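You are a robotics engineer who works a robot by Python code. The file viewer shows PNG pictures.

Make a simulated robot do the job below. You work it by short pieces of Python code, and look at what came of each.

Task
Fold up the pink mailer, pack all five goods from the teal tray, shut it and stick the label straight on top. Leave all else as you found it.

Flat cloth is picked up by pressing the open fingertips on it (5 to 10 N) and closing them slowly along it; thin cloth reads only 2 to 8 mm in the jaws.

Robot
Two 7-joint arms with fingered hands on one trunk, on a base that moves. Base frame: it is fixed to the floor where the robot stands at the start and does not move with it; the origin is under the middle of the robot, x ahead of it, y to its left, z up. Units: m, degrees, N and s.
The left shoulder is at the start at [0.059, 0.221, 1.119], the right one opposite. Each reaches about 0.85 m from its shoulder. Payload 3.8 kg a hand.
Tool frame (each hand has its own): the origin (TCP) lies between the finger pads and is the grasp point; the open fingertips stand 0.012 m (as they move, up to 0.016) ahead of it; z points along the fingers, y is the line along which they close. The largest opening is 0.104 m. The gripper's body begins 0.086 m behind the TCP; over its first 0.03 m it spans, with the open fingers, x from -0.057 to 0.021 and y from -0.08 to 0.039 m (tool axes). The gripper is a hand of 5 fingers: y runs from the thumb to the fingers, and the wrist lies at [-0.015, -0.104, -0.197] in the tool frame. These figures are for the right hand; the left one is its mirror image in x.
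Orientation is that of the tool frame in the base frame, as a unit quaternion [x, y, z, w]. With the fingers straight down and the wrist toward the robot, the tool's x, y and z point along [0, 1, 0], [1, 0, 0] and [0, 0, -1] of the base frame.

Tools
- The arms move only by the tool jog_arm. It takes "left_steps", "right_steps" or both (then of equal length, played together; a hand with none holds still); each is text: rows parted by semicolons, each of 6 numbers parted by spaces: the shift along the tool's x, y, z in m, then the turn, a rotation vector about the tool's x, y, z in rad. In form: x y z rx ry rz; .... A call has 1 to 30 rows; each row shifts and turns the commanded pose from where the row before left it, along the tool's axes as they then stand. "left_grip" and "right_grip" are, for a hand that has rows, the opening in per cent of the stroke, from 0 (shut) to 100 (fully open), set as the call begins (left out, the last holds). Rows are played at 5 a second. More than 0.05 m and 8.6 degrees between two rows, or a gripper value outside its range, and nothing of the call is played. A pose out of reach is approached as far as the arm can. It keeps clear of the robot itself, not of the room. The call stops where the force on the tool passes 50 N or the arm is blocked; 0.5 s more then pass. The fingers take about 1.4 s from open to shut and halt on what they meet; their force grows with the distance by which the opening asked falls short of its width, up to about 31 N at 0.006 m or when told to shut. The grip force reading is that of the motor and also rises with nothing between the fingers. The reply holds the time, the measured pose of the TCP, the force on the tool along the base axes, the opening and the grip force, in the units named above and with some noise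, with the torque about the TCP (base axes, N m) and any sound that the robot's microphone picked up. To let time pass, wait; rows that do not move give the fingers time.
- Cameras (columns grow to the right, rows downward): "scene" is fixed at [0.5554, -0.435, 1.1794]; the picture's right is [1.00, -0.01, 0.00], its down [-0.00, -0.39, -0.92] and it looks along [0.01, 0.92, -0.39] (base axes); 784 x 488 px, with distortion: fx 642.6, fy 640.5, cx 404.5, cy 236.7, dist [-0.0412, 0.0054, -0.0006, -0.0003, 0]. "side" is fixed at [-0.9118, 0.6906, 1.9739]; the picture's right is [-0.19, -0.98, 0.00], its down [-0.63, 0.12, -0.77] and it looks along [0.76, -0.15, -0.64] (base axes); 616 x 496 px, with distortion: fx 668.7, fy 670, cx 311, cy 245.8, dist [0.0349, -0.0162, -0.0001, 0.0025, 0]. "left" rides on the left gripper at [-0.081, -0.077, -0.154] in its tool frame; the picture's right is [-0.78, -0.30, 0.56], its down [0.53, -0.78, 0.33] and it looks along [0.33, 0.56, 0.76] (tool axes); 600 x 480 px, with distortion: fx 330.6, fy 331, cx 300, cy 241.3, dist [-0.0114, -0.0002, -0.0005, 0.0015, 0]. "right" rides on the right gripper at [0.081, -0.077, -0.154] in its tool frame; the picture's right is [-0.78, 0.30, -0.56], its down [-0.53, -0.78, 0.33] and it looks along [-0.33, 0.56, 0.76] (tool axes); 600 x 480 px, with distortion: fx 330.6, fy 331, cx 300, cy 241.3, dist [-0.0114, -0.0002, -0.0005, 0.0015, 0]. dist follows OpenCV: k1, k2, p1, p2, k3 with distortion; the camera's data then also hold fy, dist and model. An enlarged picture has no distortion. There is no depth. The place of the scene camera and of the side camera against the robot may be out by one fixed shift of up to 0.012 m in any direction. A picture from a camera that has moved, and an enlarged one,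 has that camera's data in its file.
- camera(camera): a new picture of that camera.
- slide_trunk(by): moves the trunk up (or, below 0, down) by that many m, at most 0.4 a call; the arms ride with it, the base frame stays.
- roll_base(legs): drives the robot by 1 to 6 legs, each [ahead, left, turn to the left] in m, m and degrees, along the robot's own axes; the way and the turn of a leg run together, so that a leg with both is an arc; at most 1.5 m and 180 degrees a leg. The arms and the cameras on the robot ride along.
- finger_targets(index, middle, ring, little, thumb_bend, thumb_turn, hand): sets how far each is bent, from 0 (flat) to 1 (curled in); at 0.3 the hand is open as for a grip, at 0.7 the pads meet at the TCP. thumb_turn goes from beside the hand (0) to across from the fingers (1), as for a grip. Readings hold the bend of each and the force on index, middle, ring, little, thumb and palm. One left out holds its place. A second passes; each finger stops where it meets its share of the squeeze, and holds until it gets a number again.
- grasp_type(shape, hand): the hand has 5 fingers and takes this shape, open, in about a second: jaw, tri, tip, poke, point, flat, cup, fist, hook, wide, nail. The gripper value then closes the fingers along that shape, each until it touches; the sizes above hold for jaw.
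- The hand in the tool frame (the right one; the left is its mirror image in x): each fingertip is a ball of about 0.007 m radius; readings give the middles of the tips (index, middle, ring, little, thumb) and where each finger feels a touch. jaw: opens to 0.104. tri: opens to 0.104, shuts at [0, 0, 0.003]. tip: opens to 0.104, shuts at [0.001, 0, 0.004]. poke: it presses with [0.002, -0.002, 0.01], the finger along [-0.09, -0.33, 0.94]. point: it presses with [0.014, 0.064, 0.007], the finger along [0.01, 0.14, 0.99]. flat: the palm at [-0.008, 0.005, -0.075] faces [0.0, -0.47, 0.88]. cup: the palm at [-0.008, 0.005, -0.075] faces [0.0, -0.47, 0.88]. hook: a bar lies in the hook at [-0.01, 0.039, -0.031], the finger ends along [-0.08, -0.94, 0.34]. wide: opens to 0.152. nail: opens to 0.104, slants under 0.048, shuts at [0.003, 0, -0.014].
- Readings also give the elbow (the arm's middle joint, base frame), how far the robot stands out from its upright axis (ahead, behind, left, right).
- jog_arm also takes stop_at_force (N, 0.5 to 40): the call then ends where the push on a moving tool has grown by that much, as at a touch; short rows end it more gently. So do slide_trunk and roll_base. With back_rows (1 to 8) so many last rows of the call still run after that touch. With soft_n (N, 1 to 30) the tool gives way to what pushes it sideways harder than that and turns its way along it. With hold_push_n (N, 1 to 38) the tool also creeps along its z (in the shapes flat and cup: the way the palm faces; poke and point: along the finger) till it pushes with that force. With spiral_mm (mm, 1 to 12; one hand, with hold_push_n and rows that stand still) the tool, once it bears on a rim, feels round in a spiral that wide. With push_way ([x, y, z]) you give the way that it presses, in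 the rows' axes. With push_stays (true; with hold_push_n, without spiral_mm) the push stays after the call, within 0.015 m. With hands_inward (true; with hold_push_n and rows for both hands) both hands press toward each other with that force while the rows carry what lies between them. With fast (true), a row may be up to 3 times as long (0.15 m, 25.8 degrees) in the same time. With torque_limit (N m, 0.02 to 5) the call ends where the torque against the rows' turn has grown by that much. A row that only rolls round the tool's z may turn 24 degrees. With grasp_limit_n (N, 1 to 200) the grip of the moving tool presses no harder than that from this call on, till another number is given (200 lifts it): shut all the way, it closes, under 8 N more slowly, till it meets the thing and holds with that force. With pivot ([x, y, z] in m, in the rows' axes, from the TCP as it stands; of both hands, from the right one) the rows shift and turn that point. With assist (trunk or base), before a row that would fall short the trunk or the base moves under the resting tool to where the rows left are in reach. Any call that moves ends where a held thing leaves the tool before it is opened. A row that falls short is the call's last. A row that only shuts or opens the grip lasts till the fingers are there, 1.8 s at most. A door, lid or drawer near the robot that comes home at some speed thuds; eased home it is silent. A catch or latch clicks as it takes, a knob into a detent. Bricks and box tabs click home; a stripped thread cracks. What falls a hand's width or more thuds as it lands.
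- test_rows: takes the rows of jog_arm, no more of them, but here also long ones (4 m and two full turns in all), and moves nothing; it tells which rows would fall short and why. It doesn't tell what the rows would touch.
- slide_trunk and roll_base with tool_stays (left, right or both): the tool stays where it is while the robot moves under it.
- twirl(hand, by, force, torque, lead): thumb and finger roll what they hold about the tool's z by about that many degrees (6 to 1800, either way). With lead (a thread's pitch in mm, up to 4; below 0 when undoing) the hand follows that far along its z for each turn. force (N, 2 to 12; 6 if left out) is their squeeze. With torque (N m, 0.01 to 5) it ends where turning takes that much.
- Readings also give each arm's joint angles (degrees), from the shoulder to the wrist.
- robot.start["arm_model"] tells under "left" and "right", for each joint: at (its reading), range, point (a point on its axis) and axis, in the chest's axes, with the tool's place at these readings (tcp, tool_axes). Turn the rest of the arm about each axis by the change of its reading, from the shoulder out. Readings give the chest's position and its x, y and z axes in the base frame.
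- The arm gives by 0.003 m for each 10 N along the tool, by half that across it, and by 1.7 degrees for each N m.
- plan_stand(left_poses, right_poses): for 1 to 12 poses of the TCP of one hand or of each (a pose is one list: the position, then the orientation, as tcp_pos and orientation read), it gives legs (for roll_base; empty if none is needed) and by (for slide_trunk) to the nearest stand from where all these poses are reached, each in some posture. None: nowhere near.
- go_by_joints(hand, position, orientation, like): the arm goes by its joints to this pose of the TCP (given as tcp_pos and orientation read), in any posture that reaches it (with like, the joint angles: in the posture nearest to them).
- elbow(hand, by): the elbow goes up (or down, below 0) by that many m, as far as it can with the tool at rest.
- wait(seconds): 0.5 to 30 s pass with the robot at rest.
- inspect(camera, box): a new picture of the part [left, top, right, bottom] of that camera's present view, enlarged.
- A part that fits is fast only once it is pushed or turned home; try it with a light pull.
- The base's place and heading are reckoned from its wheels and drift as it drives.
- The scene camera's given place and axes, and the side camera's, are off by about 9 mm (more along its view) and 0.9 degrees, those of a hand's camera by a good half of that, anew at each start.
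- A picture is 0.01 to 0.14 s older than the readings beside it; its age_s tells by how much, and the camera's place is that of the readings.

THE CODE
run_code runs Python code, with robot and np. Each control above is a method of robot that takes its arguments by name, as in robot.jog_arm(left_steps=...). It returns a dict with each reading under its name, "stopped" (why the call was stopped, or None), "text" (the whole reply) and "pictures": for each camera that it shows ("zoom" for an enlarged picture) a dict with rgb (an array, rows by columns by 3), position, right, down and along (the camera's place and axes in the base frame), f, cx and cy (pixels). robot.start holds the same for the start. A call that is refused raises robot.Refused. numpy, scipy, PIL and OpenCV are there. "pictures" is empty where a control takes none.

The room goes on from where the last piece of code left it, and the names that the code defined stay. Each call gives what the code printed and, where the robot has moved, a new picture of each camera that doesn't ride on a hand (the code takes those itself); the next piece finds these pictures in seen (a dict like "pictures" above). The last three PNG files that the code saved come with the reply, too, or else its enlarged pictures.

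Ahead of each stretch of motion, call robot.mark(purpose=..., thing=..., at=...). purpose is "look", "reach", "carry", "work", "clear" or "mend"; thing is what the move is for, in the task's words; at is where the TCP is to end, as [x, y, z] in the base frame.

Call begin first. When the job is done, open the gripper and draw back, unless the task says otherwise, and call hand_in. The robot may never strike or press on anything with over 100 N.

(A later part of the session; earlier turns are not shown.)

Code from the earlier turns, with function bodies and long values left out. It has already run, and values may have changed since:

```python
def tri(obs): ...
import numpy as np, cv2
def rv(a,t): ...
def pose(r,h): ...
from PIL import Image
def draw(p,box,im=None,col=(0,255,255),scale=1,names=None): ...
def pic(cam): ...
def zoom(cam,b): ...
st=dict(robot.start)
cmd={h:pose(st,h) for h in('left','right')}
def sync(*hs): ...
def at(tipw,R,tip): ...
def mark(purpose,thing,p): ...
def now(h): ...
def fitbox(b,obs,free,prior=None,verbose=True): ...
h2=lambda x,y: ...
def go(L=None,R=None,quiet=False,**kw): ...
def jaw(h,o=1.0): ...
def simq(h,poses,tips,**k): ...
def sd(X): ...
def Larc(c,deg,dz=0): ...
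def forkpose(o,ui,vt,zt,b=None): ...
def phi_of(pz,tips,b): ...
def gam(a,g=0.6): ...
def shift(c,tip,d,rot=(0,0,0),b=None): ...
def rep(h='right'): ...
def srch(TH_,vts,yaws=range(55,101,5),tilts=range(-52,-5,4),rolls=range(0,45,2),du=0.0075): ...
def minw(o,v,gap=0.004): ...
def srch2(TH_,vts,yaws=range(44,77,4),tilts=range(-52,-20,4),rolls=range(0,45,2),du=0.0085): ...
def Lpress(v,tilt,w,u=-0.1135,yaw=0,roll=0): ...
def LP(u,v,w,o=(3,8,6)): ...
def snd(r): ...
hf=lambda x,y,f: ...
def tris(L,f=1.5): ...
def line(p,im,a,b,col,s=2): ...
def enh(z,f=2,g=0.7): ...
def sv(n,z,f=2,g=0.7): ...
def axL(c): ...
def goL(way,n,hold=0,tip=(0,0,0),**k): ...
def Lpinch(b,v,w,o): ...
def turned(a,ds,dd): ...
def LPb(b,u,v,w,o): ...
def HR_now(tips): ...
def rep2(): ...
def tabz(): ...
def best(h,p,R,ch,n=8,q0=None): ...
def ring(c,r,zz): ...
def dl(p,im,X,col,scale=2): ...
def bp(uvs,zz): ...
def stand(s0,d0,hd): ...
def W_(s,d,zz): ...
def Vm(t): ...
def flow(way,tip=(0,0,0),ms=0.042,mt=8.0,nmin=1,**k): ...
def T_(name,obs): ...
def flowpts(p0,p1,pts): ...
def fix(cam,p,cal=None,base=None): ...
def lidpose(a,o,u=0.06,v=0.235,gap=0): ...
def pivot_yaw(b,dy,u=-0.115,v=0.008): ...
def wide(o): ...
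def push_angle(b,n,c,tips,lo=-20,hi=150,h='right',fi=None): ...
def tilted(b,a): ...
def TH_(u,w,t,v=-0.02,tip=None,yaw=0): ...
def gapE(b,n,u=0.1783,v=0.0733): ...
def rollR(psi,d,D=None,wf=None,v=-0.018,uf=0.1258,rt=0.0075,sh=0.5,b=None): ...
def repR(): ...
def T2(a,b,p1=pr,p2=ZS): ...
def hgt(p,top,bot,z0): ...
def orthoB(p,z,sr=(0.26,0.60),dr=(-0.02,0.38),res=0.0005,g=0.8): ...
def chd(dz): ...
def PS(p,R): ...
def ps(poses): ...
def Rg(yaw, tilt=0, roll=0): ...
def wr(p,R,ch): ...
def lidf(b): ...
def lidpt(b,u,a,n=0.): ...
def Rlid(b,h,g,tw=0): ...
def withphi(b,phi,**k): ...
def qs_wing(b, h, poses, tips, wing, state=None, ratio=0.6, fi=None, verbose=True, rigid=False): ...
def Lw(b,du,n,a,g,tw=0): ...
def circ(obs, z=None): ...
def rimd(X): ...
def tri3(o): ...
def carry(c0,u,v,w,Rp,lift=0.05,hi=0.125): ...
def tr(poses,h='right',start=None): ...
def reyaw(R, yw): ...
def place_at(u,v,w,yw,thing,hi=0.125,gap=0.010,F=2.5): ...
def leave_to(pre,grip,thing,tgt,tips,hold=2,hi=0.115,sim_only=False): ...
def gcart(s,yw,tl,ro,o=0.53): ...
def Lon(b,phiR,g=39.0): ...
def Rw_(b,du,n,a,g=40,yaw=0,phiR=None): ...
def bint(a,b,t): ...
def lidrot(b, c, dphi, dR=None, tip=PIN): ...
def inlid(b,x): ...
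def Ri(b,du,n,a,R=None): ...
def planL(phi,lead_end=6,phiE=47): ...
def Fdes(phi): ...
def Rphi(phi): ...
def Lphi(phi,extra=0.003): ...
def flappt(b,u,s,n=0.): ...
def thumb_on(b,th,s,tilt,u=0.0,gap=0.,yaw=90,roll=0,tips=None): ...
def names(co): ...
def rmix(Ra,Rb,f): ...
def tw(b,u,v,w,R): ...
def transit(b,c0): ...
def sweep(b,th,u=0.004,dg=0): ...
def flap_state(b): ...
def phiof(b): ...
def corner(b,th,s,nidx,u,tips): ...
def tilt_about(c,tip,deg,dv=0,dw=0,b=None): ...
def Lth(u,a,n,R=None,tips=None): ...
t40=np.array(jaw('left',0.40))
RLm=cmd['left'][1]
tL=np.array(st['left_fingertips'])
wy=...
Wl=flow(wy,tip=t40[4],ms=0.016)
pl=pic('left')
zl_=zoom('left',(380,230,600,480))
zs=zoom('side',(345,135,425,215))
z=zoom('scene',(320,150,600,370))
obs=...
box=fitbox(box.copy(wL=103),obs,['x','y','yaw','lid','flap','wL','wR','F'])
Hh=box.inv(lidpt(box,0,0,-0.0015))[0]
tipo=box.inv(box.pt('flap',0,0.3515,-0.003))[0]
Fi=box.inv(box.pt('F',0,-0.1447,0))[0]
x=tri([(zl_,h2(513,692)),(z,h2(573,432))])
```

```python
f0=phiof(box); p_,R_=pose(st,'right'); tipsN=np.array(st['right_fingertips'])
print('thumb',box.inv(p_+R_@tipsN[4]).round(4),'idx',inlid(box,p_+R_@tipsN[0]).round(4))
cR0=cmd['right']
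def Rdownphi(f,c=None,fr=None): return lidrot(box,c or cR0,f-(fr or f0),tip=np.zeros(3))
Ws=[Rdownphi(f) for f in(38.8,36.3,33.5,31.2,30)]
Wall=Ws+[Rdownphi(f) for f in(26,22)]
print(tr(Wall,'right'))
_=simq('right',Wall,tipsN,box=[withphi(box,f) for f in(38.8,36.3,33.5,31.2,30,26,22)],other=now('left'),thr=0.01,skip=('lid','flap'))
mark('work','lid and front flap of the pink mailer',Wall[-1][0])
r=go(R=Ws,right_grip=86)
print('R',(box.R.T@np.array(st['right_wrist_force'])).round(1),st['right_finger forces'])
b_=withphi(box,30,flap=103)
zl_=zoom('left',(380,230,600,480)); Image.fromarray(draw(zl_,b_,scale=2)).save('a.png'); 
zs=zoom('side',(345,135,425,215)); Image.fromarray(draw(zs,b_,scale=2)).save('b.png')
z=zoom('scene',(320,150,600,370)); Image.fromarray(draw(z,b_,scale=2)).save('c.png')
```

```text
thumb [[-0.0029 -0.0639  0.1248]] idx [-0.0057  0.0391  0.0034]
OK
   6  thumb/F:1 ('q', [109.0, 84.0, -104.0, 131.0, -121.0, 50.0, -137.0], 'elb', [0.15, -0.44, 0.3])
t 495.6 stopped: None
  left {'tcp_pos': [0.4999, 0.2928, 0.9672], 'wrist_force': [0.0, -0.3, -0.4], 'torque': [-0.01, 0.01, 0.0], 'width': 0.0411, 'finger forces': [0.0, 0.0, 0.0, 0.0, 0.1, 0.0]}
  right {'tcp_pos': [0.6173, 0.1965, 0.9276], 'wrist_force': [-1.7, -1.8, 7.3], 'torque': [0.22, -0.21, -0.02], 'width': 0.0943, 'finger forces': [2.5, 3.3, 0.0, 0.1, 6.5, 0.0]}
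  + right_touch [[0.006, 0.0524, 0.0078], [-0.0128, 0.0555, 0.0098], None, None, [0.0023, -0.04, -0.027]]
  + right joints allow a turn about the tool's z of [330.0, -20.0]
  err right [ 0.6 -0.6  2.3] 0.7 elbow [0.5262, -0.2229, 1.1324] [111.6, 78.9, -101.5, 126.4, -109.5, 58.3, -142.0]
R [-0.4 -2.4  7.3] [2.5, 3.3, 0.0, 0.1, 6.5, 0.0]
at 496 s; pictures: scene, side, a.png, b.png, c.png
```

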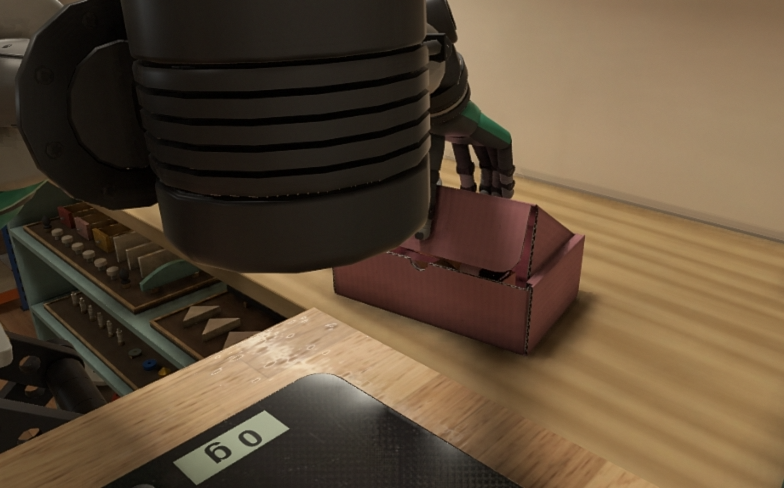

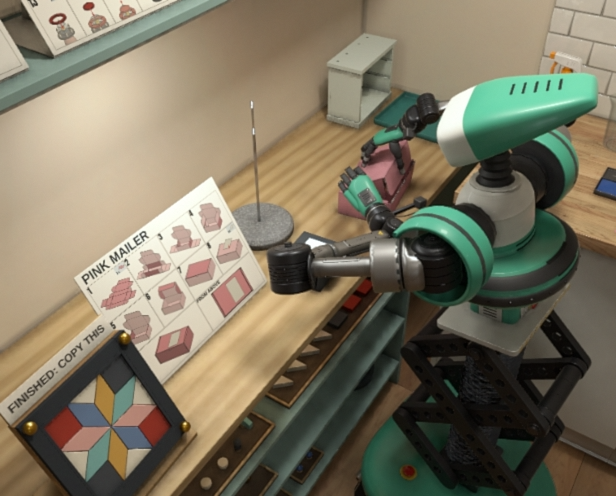

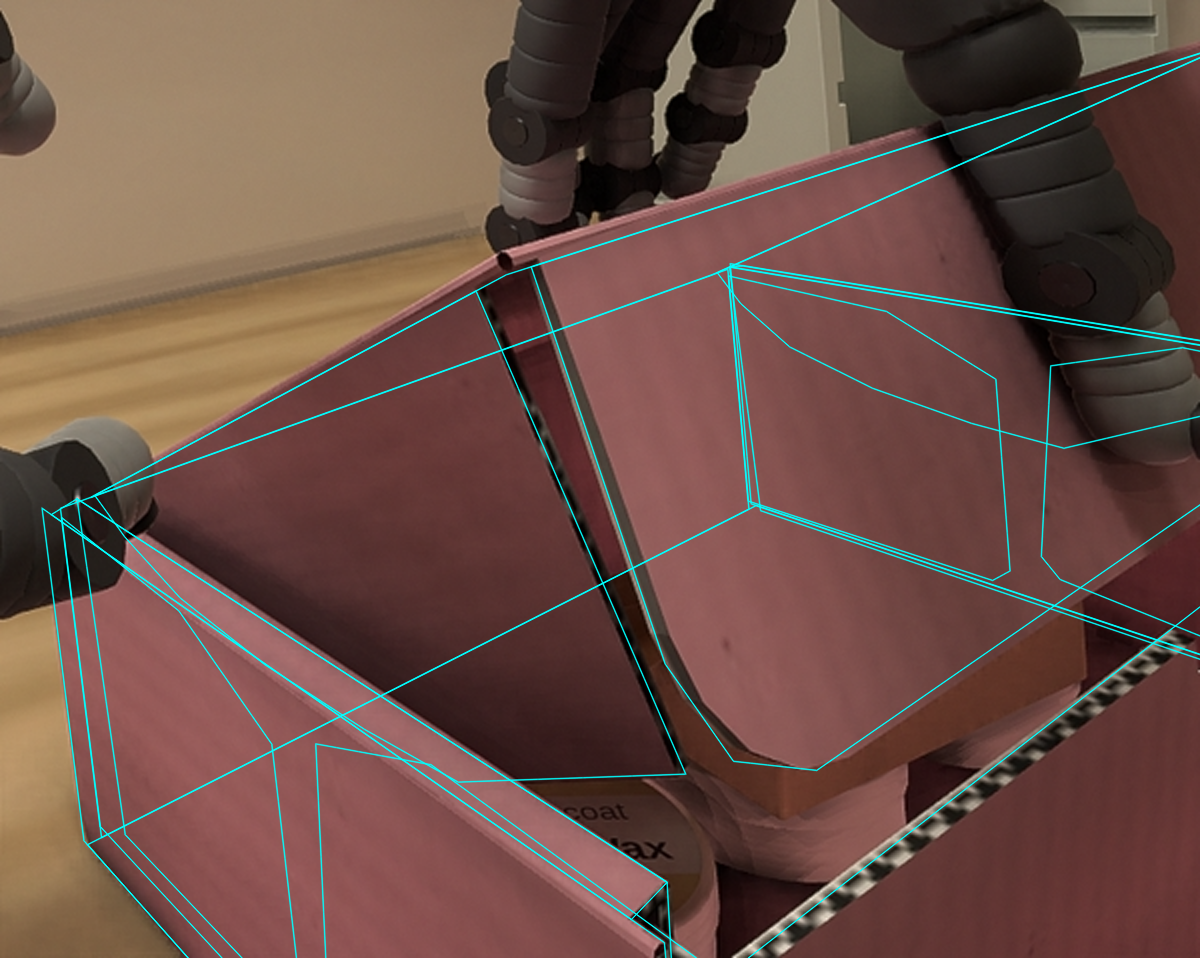

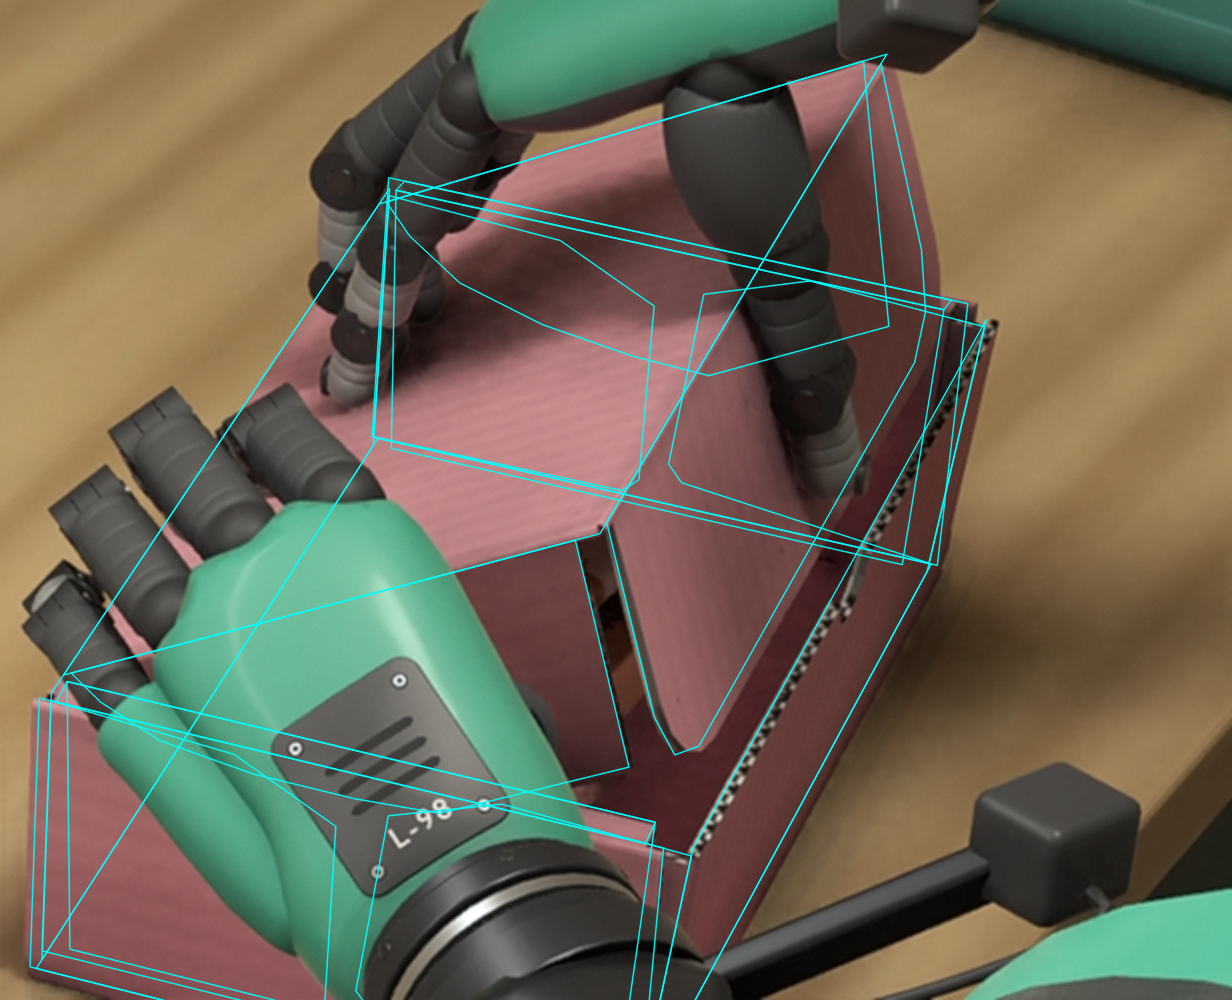

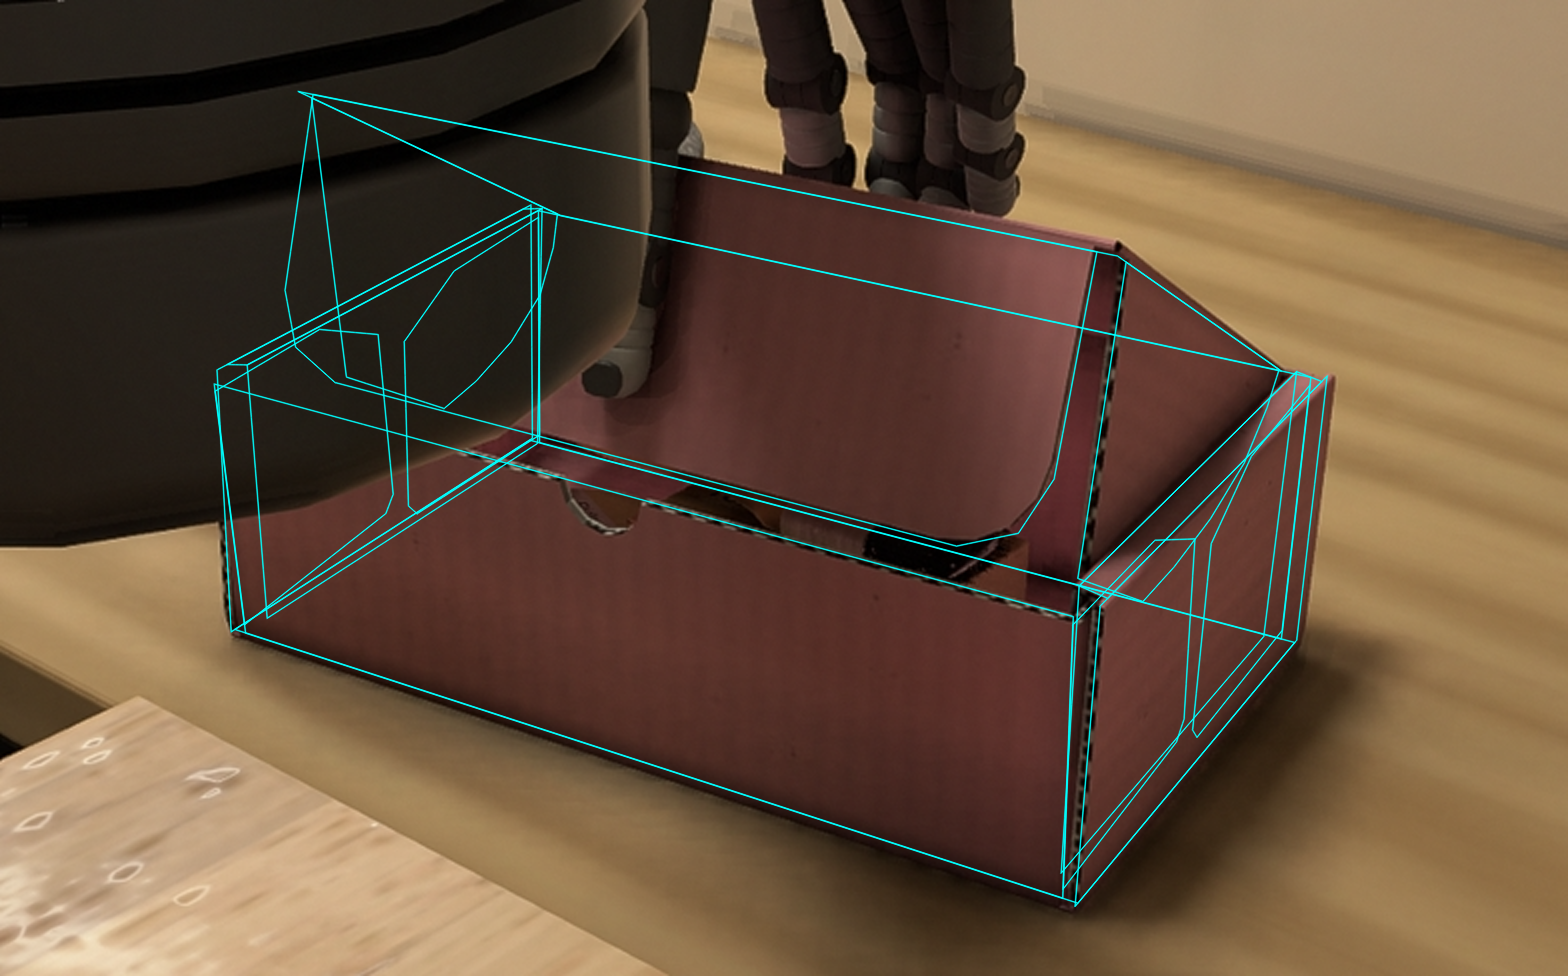

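```python
Ws=[Rdownphi(f) for f in(28.5,26,23.5,21.8,21)]
r=go(R=Ws)
print('R',(box.R.T@np.array(st['right_wrist_force'])).round(1),st['right_finger forces'])
b_=withphi(box,21.8,flap=102.5)
zl_=zoom('left',(380,230,600,480)); Image.fromarray(draw(zl_,b_,scale=2)).save('a.png'); 
zs=zoom('side',(345,135,425,215)); Image.fromarray(draw(zs,b_,scale=2)).save('b.png')
z=zoom('scene',(320,150,600,370)); Image.fromarray(draw(z,b_,scale=2)).save('c.png')
```

```text
t 496.9 stopped: None
  left {'tcp_pos': [0.5003, 0.2928, 0.9672], 'wrist_force': [0.0, 0.2, -0.8], 'torque': [-0.01, -0.01, 0.02], 'width': 0.0411, 'finger forces': [0.0, 0.0, 0.0, 0.1, 0.0, 0.0]}
  right {'tcp_pos': [0.615, 0.1935, 0.9138], 'wrist_force': [-1.0, -2.1, 7.6], 'torque': [0.24, -0.24, -0.09], 'width': 0.0943, 'finger forces': [2.7, 3.4, 0.3, 0.0, 5.5, 0.1]}
  + right_touch [[0.0064, 0.0526, 0.0081], [-0.0129, 0.055, 0.0101], None, None, [0.0016, -0.0407, -0.0254]]
  + right joints allow a turn about the tool's z of [330.0, -20.0]
  err right [-0.1 -1.1  2.3] 0.7 elbow [0.5058, -0.2499, 1.1204] [107.7, 85.5, -103.4, 132.5, -122.8, 48.5, -136.0]
R [ 0.3 -2.3  7.6] [2.7, 3.4, 0.3, 0.0, 5.5, 0.1]
at 497 s; pictures: scene, side, a.png, b.png, c.png
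```

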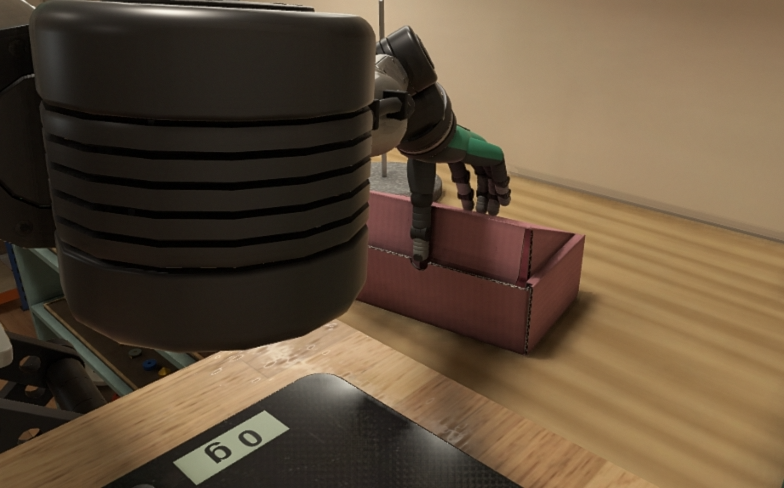

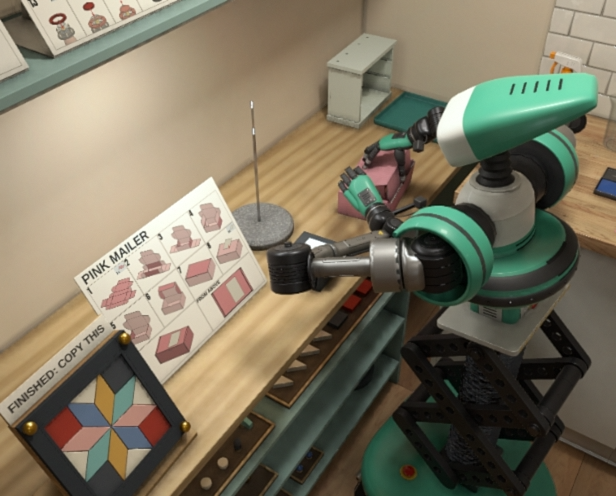

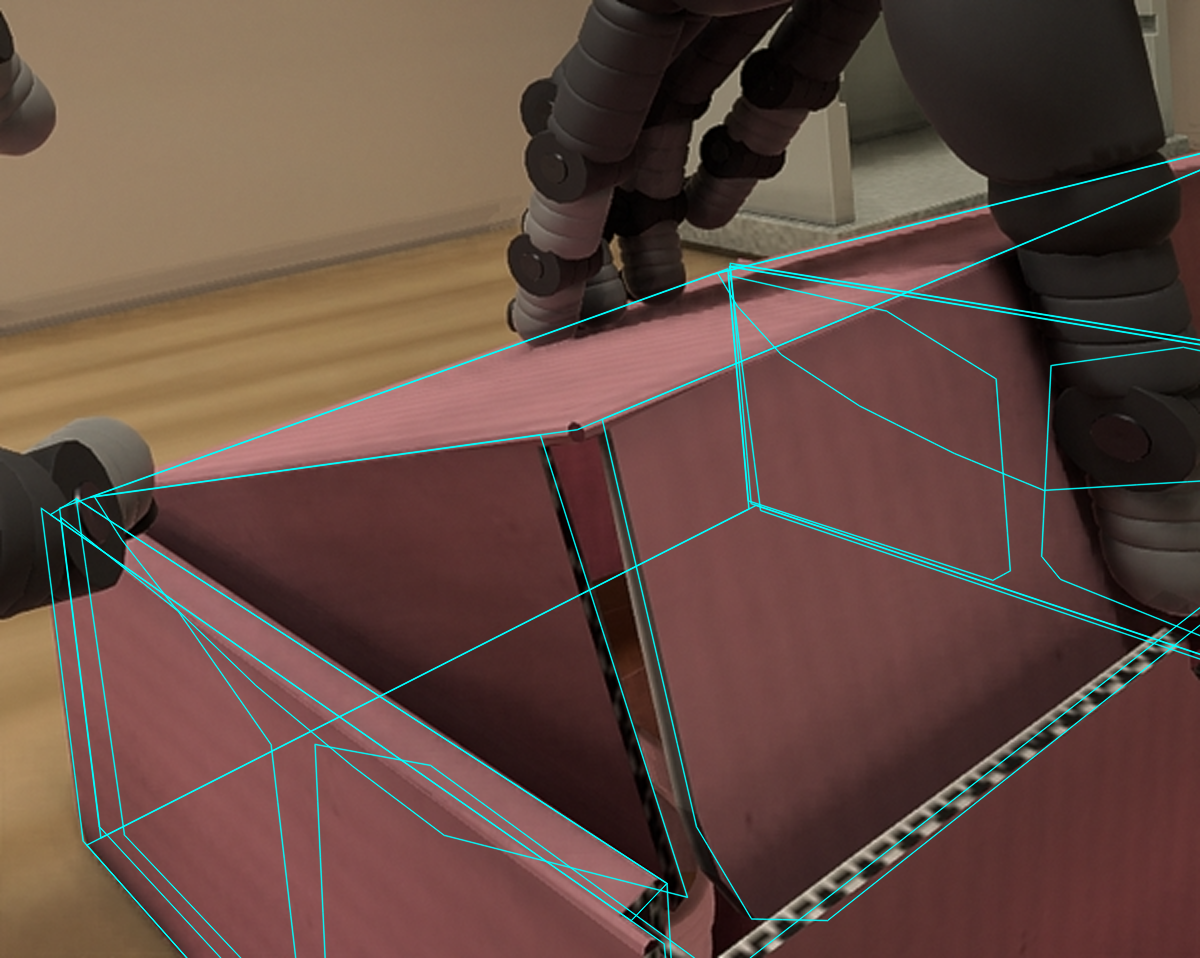

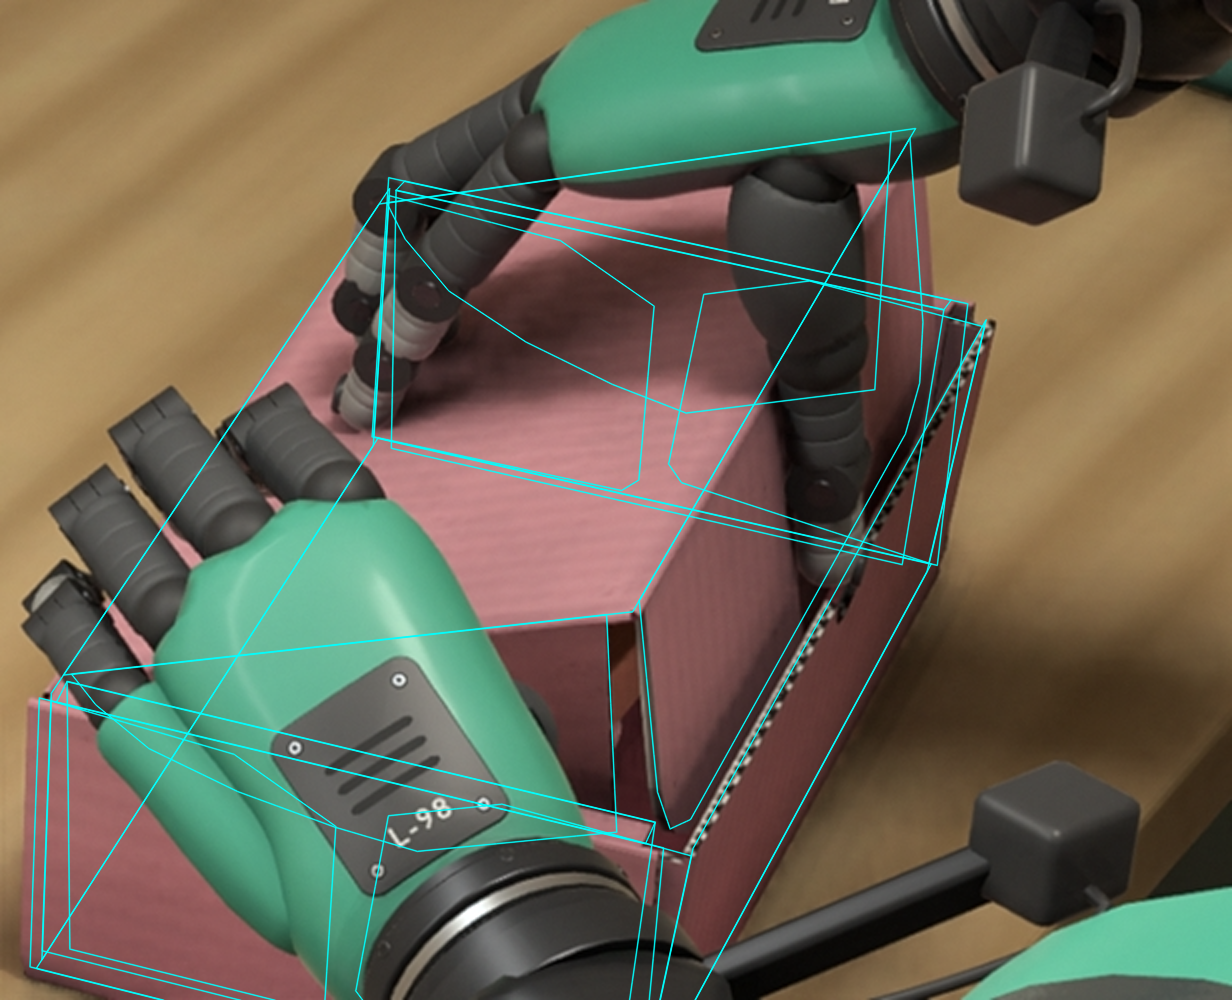

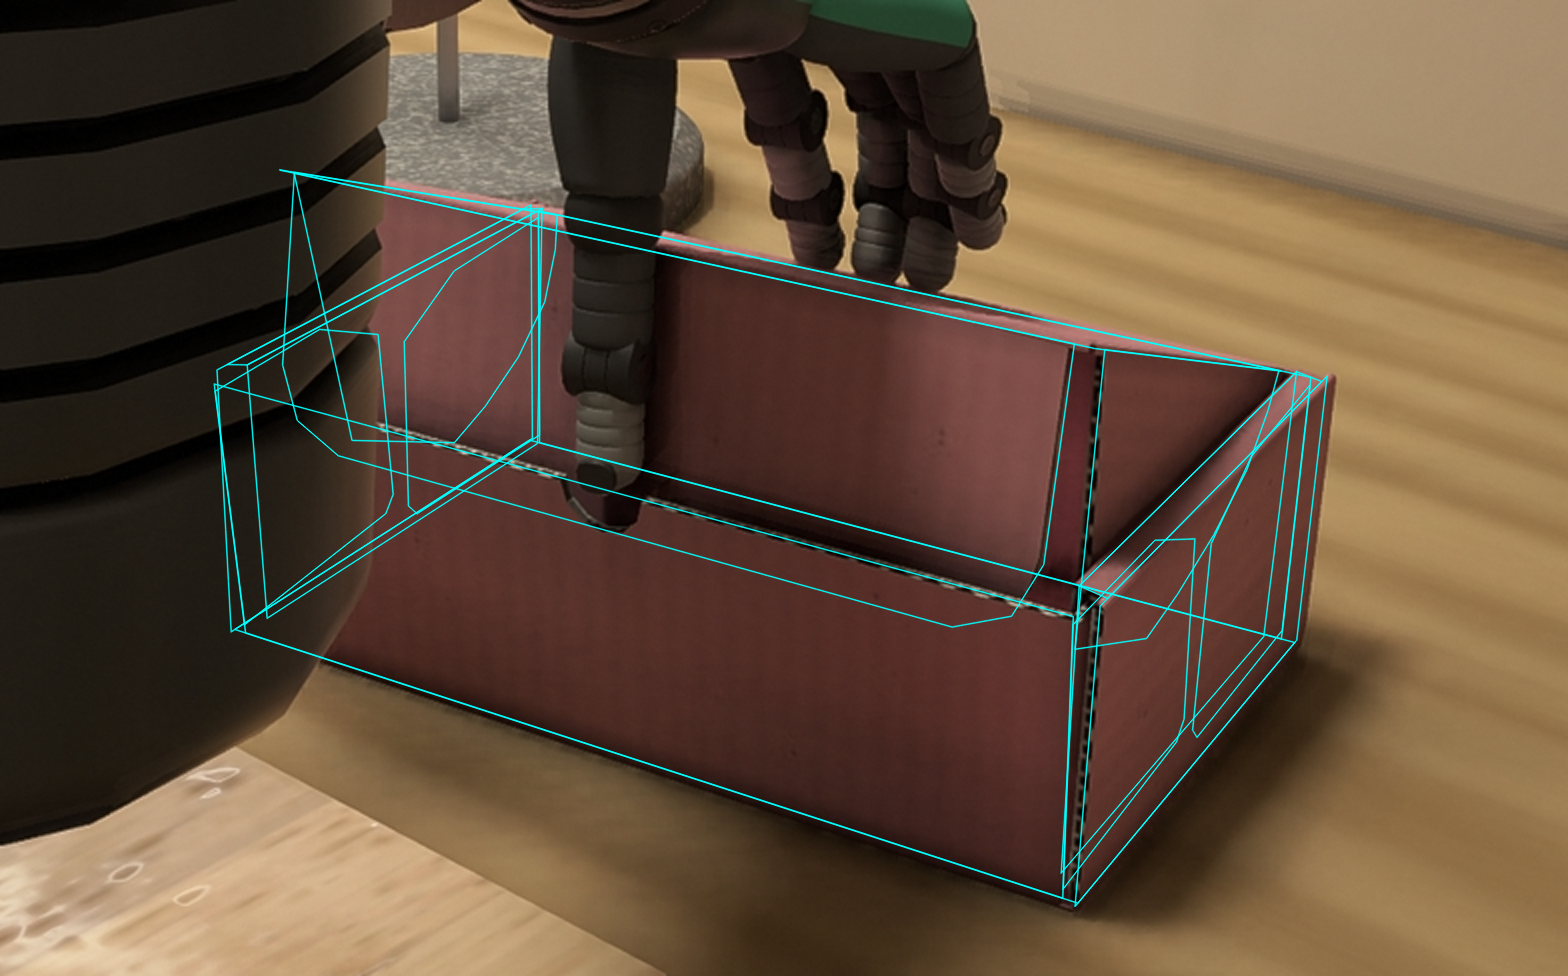

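```python
box=withphi(box,21.8,flap=102.5); box.c=box.c+box.R@np.array([0,0.001,0])
p_,R_=pose(st,'right'); tipsN=np.array(st['right_fingertips'])
t86=np.array(jaw('right',0.86)); t100=np.array(jaw('right',1.0))
print(tipsN[:2],t86[:2],t100[:2],st['right_bend'])
print('idx',inlid(box,p_+R_@tipsN[0]).round(4),'cmd idx',inlid(box,cmd['right'][0]+cmd['right'][1]@t86[0]).round(4))
Rb=box.R.T@cmd['right'][1]; tl_now=np.degrees(np.arctan2(Rb[2,1],Rb[1,1])); print('tilt',tl_now)
ic=inlid(box,cmd['right'][0]+cmd['right'][1]@t86[0])
def Rpress(f,tl,dn,tip): 
    return at(lidpt(withphi(box,f),ic[0],ic[1],ic[2]-dn),rv(box.R[:,0],np.radians(tl-tl_now))@cmd['right'][1],tip)
seq=[(21.3,tl_now-0.5,0.0,0.5),(19.5,tl_now-1.5,0.0005,1),(16,4,0.001,1),(12,2,0.0015,1),(8,0,0.002,1),(4,-2,0.002,1),(1,-3.5,0.002,1)]
Ws=[Rpress(f,tl,dn,t86[0]+(t100[0]-t86[0])*o) for f,tl,dn,o in seq]
bs=[withphi(box,f,flap=np.interp(f,[0,22],[88,96])) for f,*_ in seq]
_=simq('right',Ws,t100,box=bs,other=now('left'),thr=0.012); print(tr(Ws,'right'))
```

```text
[[ 0.0057  0.0551  0.0042]
 [-0.0113  0.0553  0.0025]] [[ 0.006   0.0517  0.0051]
 [-0.011   0.0517  0.0059]] [[ 0.006  0.059  0.003]
 [-0.011  0.059  0.004]] [0.33, 0.33, 0.36, 0.38, 0.33, 0.98]
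idx [-0.0064  0.0394  0.0038] cmd idx [-0.0072  0.0399 -0.0009]
tilt 7.766977991360274
   0  middle/lid:-7 index/lid:-7 thumb/F:-4 ring/lid:-4 thumb/flap:-1 thumb/lid:6 little/lid:11 
   1  index/lid:-7 ring/lid:-7 middle/lid:-6 thumb/F:-3 thumb/flap:3 little/lid:8 thumb/lid:9 
   2  ring/lid:-7 index/lid:-7 middle/lid:-6 thumb/F:-1 thumb/flap:6 little/lid:9 thumb/lid:11 
   3  ring/lid:-7 middle/lid:-6 index/lid:-6 thumb/F:1 thumb/flap:8 little/lid:10 
   4  ring/lid:-7 middle/lid:-7 index/lid:-6 thumb/F:2 thumb/flap:9 little/lid:10 
   5  ring/lid:-7 middle/lid:-7 index/lid:-6 thumb/F:3 thumb/flap:10 little/lid:10 
   6  ring/lid:-7 middle/lid:-7 index/lid:-6 thumb/F:3 thumb/flap:10 little/lid:10 ('q', [109.0, 79.0, -103.0, 127.0, -110.0, 59.0, -142.0], 'elb', [0.15, -0.42, 0.3])
OK
at 497 s; pictures: scene, side
```

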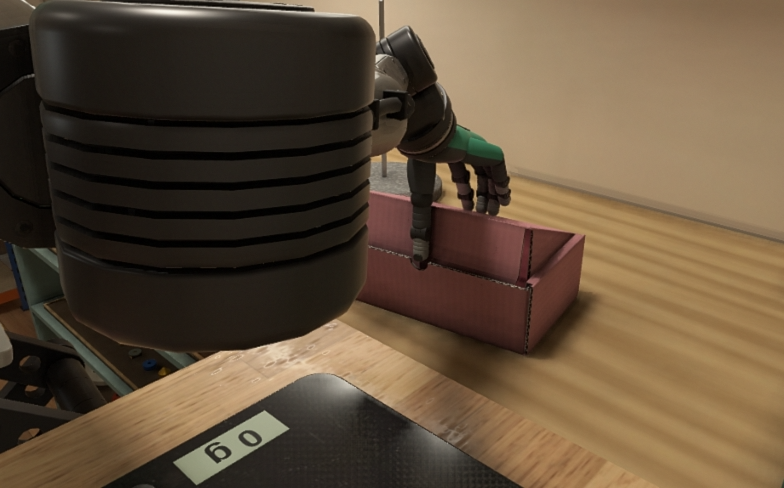

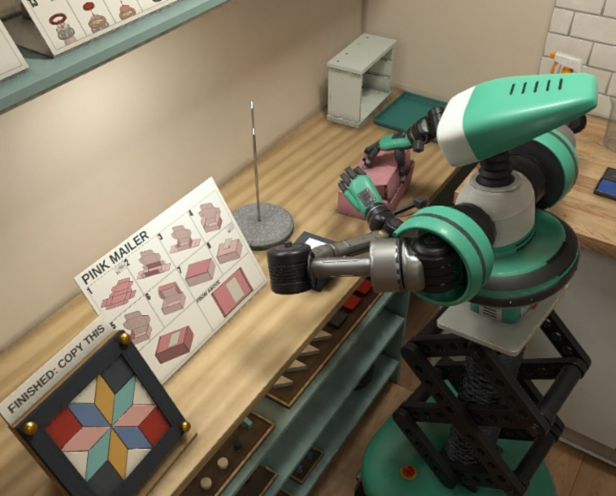

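```python
seq=[(21.5,6.8,0.0,0.5),(19.5,4.8,0.0005,1),(16,2.3,0.001,1),(12,0,0.001,1),(8,-2.3,0.001,1),(6,-3.3,0.001,1)]
Ws=[Rpress(f,tl,dn,t86[0]+(t100[0]-t86[0])*o) for f,tl,dn,o in seq]
r=go(R=Ws,right_grip=100); snd(r)
print('R',(box.R.T@np.array(st['right_wrist_force'])).round(1),st['right_finger forces'])
b_=withphi(box,6,flap=91)
zl_=zoom('left',(380,230,600,480)); Image.fromarray(draw(zl_,b_,scale=2)).save('a.png'); 
zs=zoom('side',(345,135,425,215)); Image.fromarray(draw(zs,b_,scale=2)).save('b.png')
z=zoom('scene',(320,150,600,370)); Image.fromarray(draw(z,b_,scale=2)).save('c.png')
```

```text
t 498.6 stopped: None
  left {'tcp_pos': [0.5004, 0.2932, 0.9669], 'wrist_force': [-0.2, -0.1, -0.2], 'torque': [0.01, -0.04, 0.02], 'width': 0.0411, 'finger forces': [0.1, 0.0, 0.0, 0.0, 0.0, 0.0]}
  right {'tcp_pos': [0.6101, 0.1871, 0.9099], 'wrist_force': [0.2, 0.2, 6.1], 'torque': [0.34, -0.3, -0.04], 'width': 0.0984, 'finger forces': [0.1, 6.7, 0.0, 0.0, 0.0, 0.1]}
  + right_touch [None, [-0.0097, 0.0643, 0.0115], None, None, None]
  + right joints allow a turn about the tool's z of [330.0, -10.0]
  err right [0.5 0.5 1.6] 1.2 elbow [0.5226, -0.2239, 1.1269] [109.2, 80.2, -101.4, 127.7, -110.5, 58.2, -142.0]
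R [0.1 0.3 6.1] [0.1, 6.7, 0.0, 0.0, 0.0, 0.1]
at 499 s; pictures: scene, side, a.png, b.png, c.png
```

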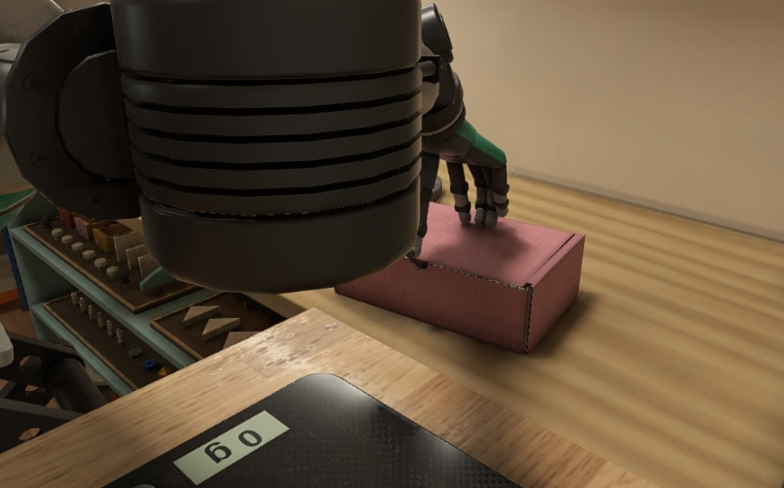

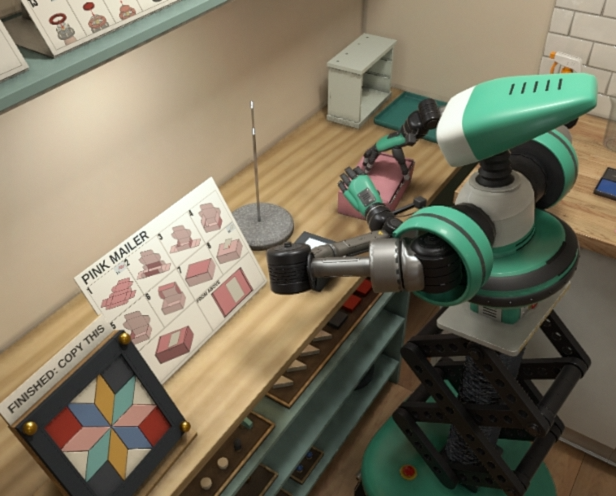

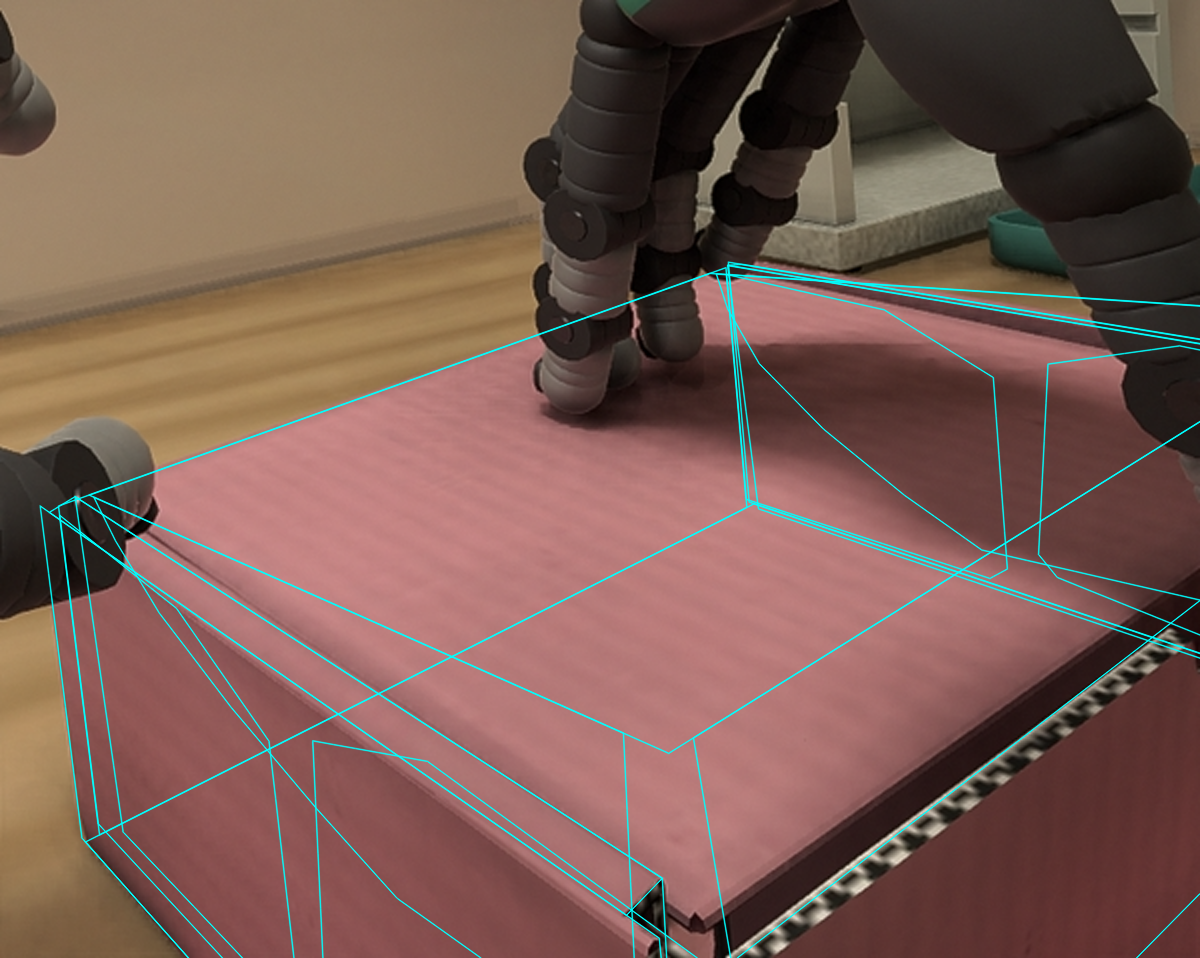

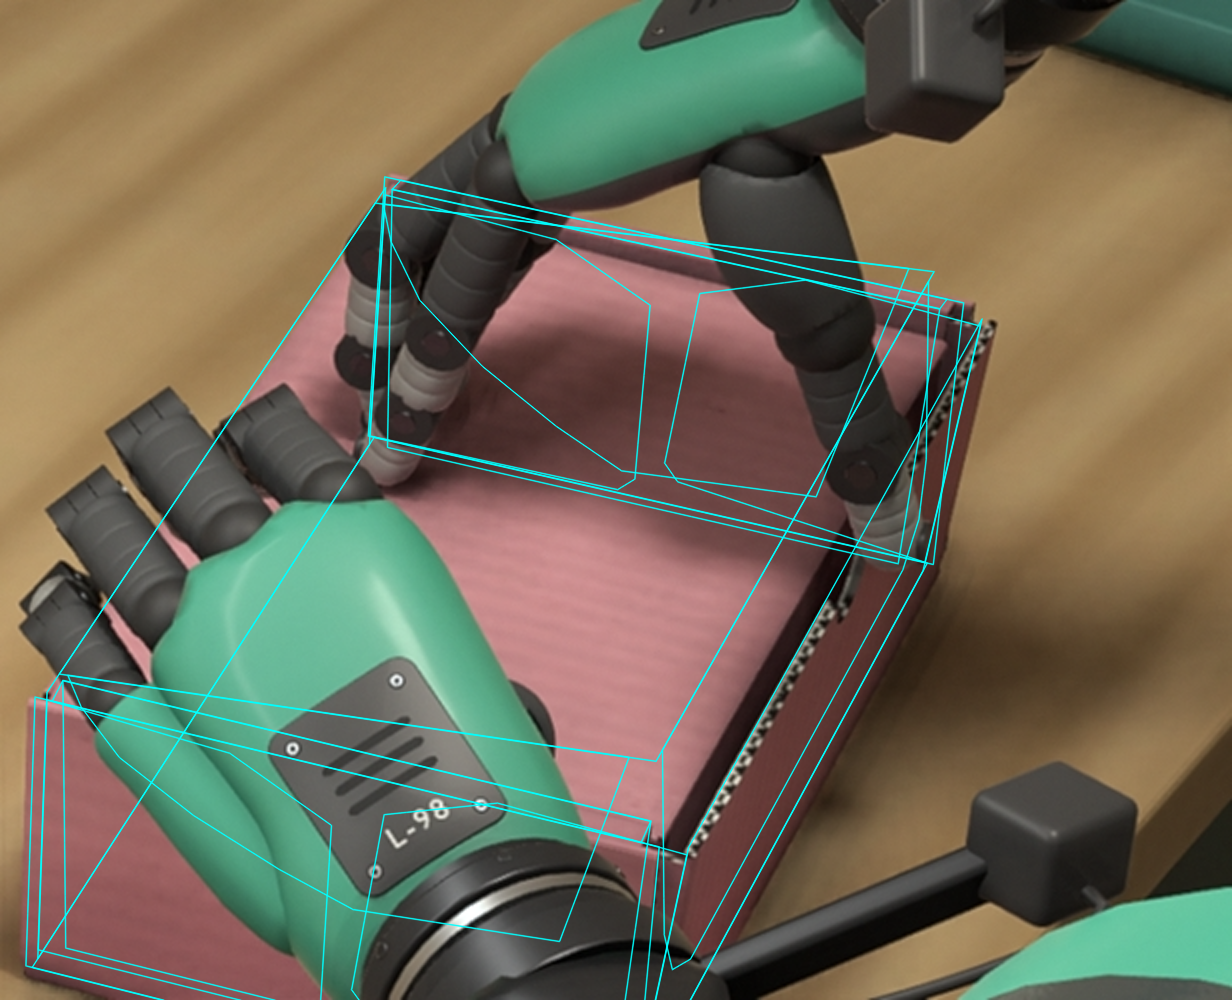

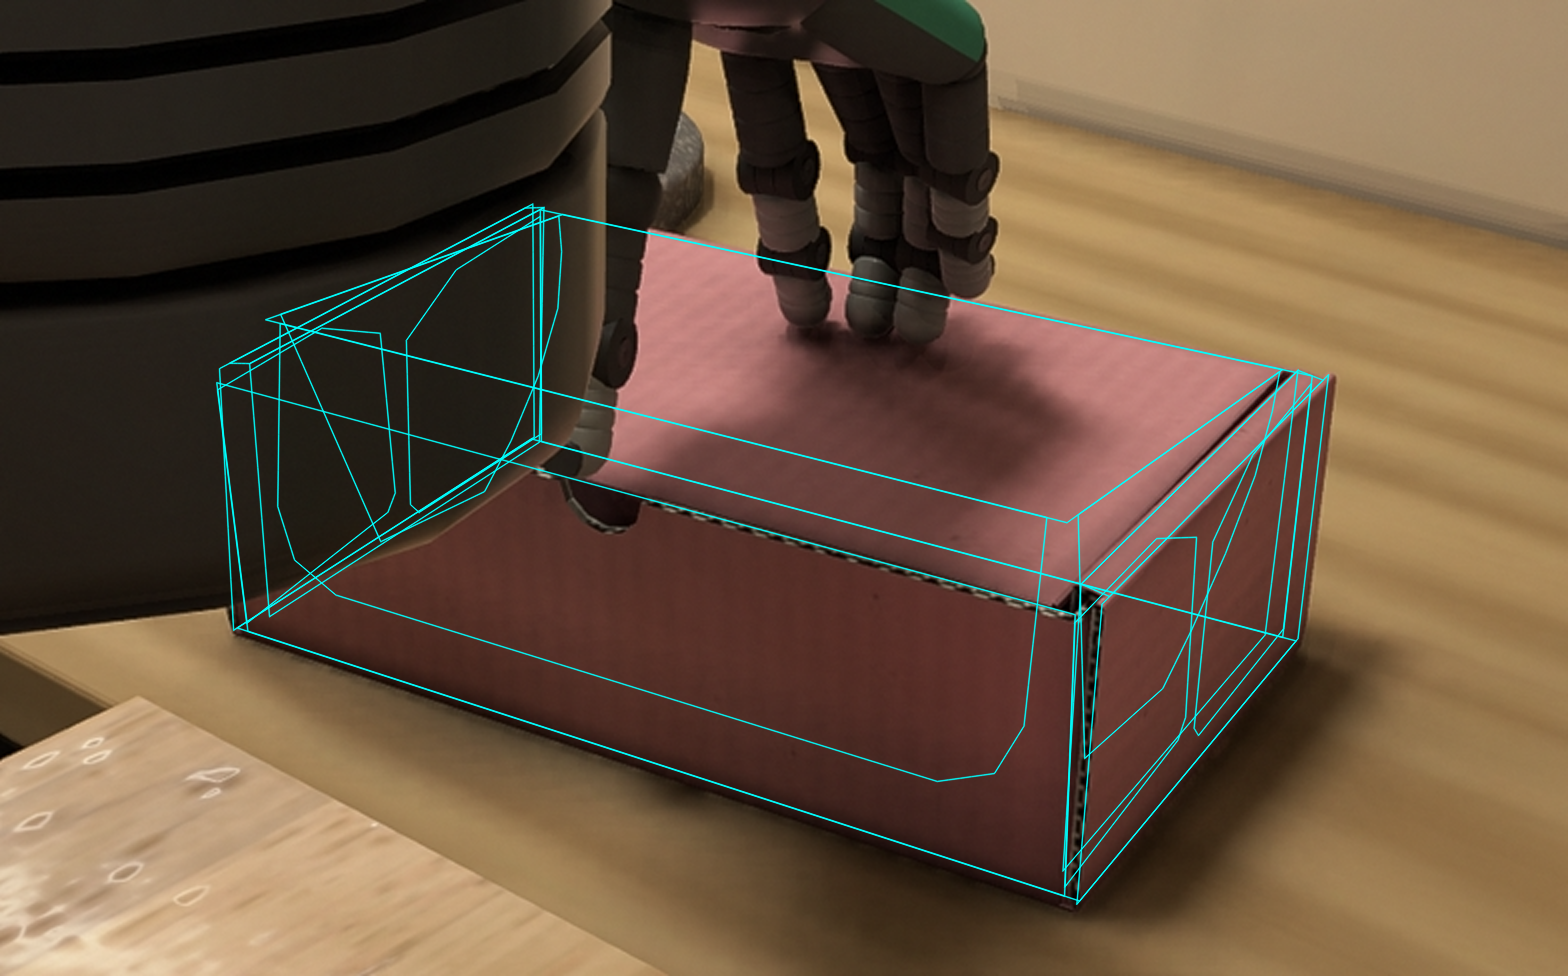

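```python
c0=cmd['right']; up=np.array([0,0,1.])
mark('clear','lid of the pink mailer',c0[0]+up*0.012)
r=go(R=[(c0[0]+up*d,c0[1]) for d in(0.003,0.008,0.012)]); snd(r)
print('R',(box.R.T@np.array(st['right_wrist_force'])).round(1),st['right_finger forces'])
b_=withphi(box,0,flap=89)
zl_=zoom('left',(380,230,600,480)); Image.fromarray(enh(zl_,2,0.7)).save('a.png'); 
zs=zoom('side',(345,135,425,215)); Image.fromarray(enh(zs,2,0.7)).save('b.png')
z=zoom('scene',(320,150,600,370)); Image.fromarray(draw(z,b_,scale=2)).save('c.png')
```

```text
t 499.7 stopped: None
  left {'tcp_pos': [0.5011, 0.2933, 0.9659], 'wrist_force': [-0.6, -0.4, 0.0], 'torque': [0.01, 0.01, 0.02], 'width': 0.0411, 'finger forces': [0.0, 0.0, 0.0, 0.0, 0.0, 0.0]}
  right {'tcp_pos': [0.6112, 0.1871, 0.9188], 'wrist_force': [-1.8, 0.1, -0.8], 'torque': [0.02, 0.0, -0.01], 'width': 0.103, 'finger forces': [0.1, 0.0, 0.0, 0.0, 0.0, 0.1]}
  + right joints allow a turn about the tool's z of [330.0, -10.0]
  err right [ 1.6  0.5 -1.5] 0.2 elbow [0.5208, -0.2273, 1.1286] [110.0, 79.8, -100.4, 127.3, -108.3, 60.3, -142.9]
R [-1.6 -0.9 -0.8] [0.1, 0.0, 0.0, 0.0, 0.0, 0.1]
at 500 s; pictures: scene, side, a.png, b.png, c.png
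```

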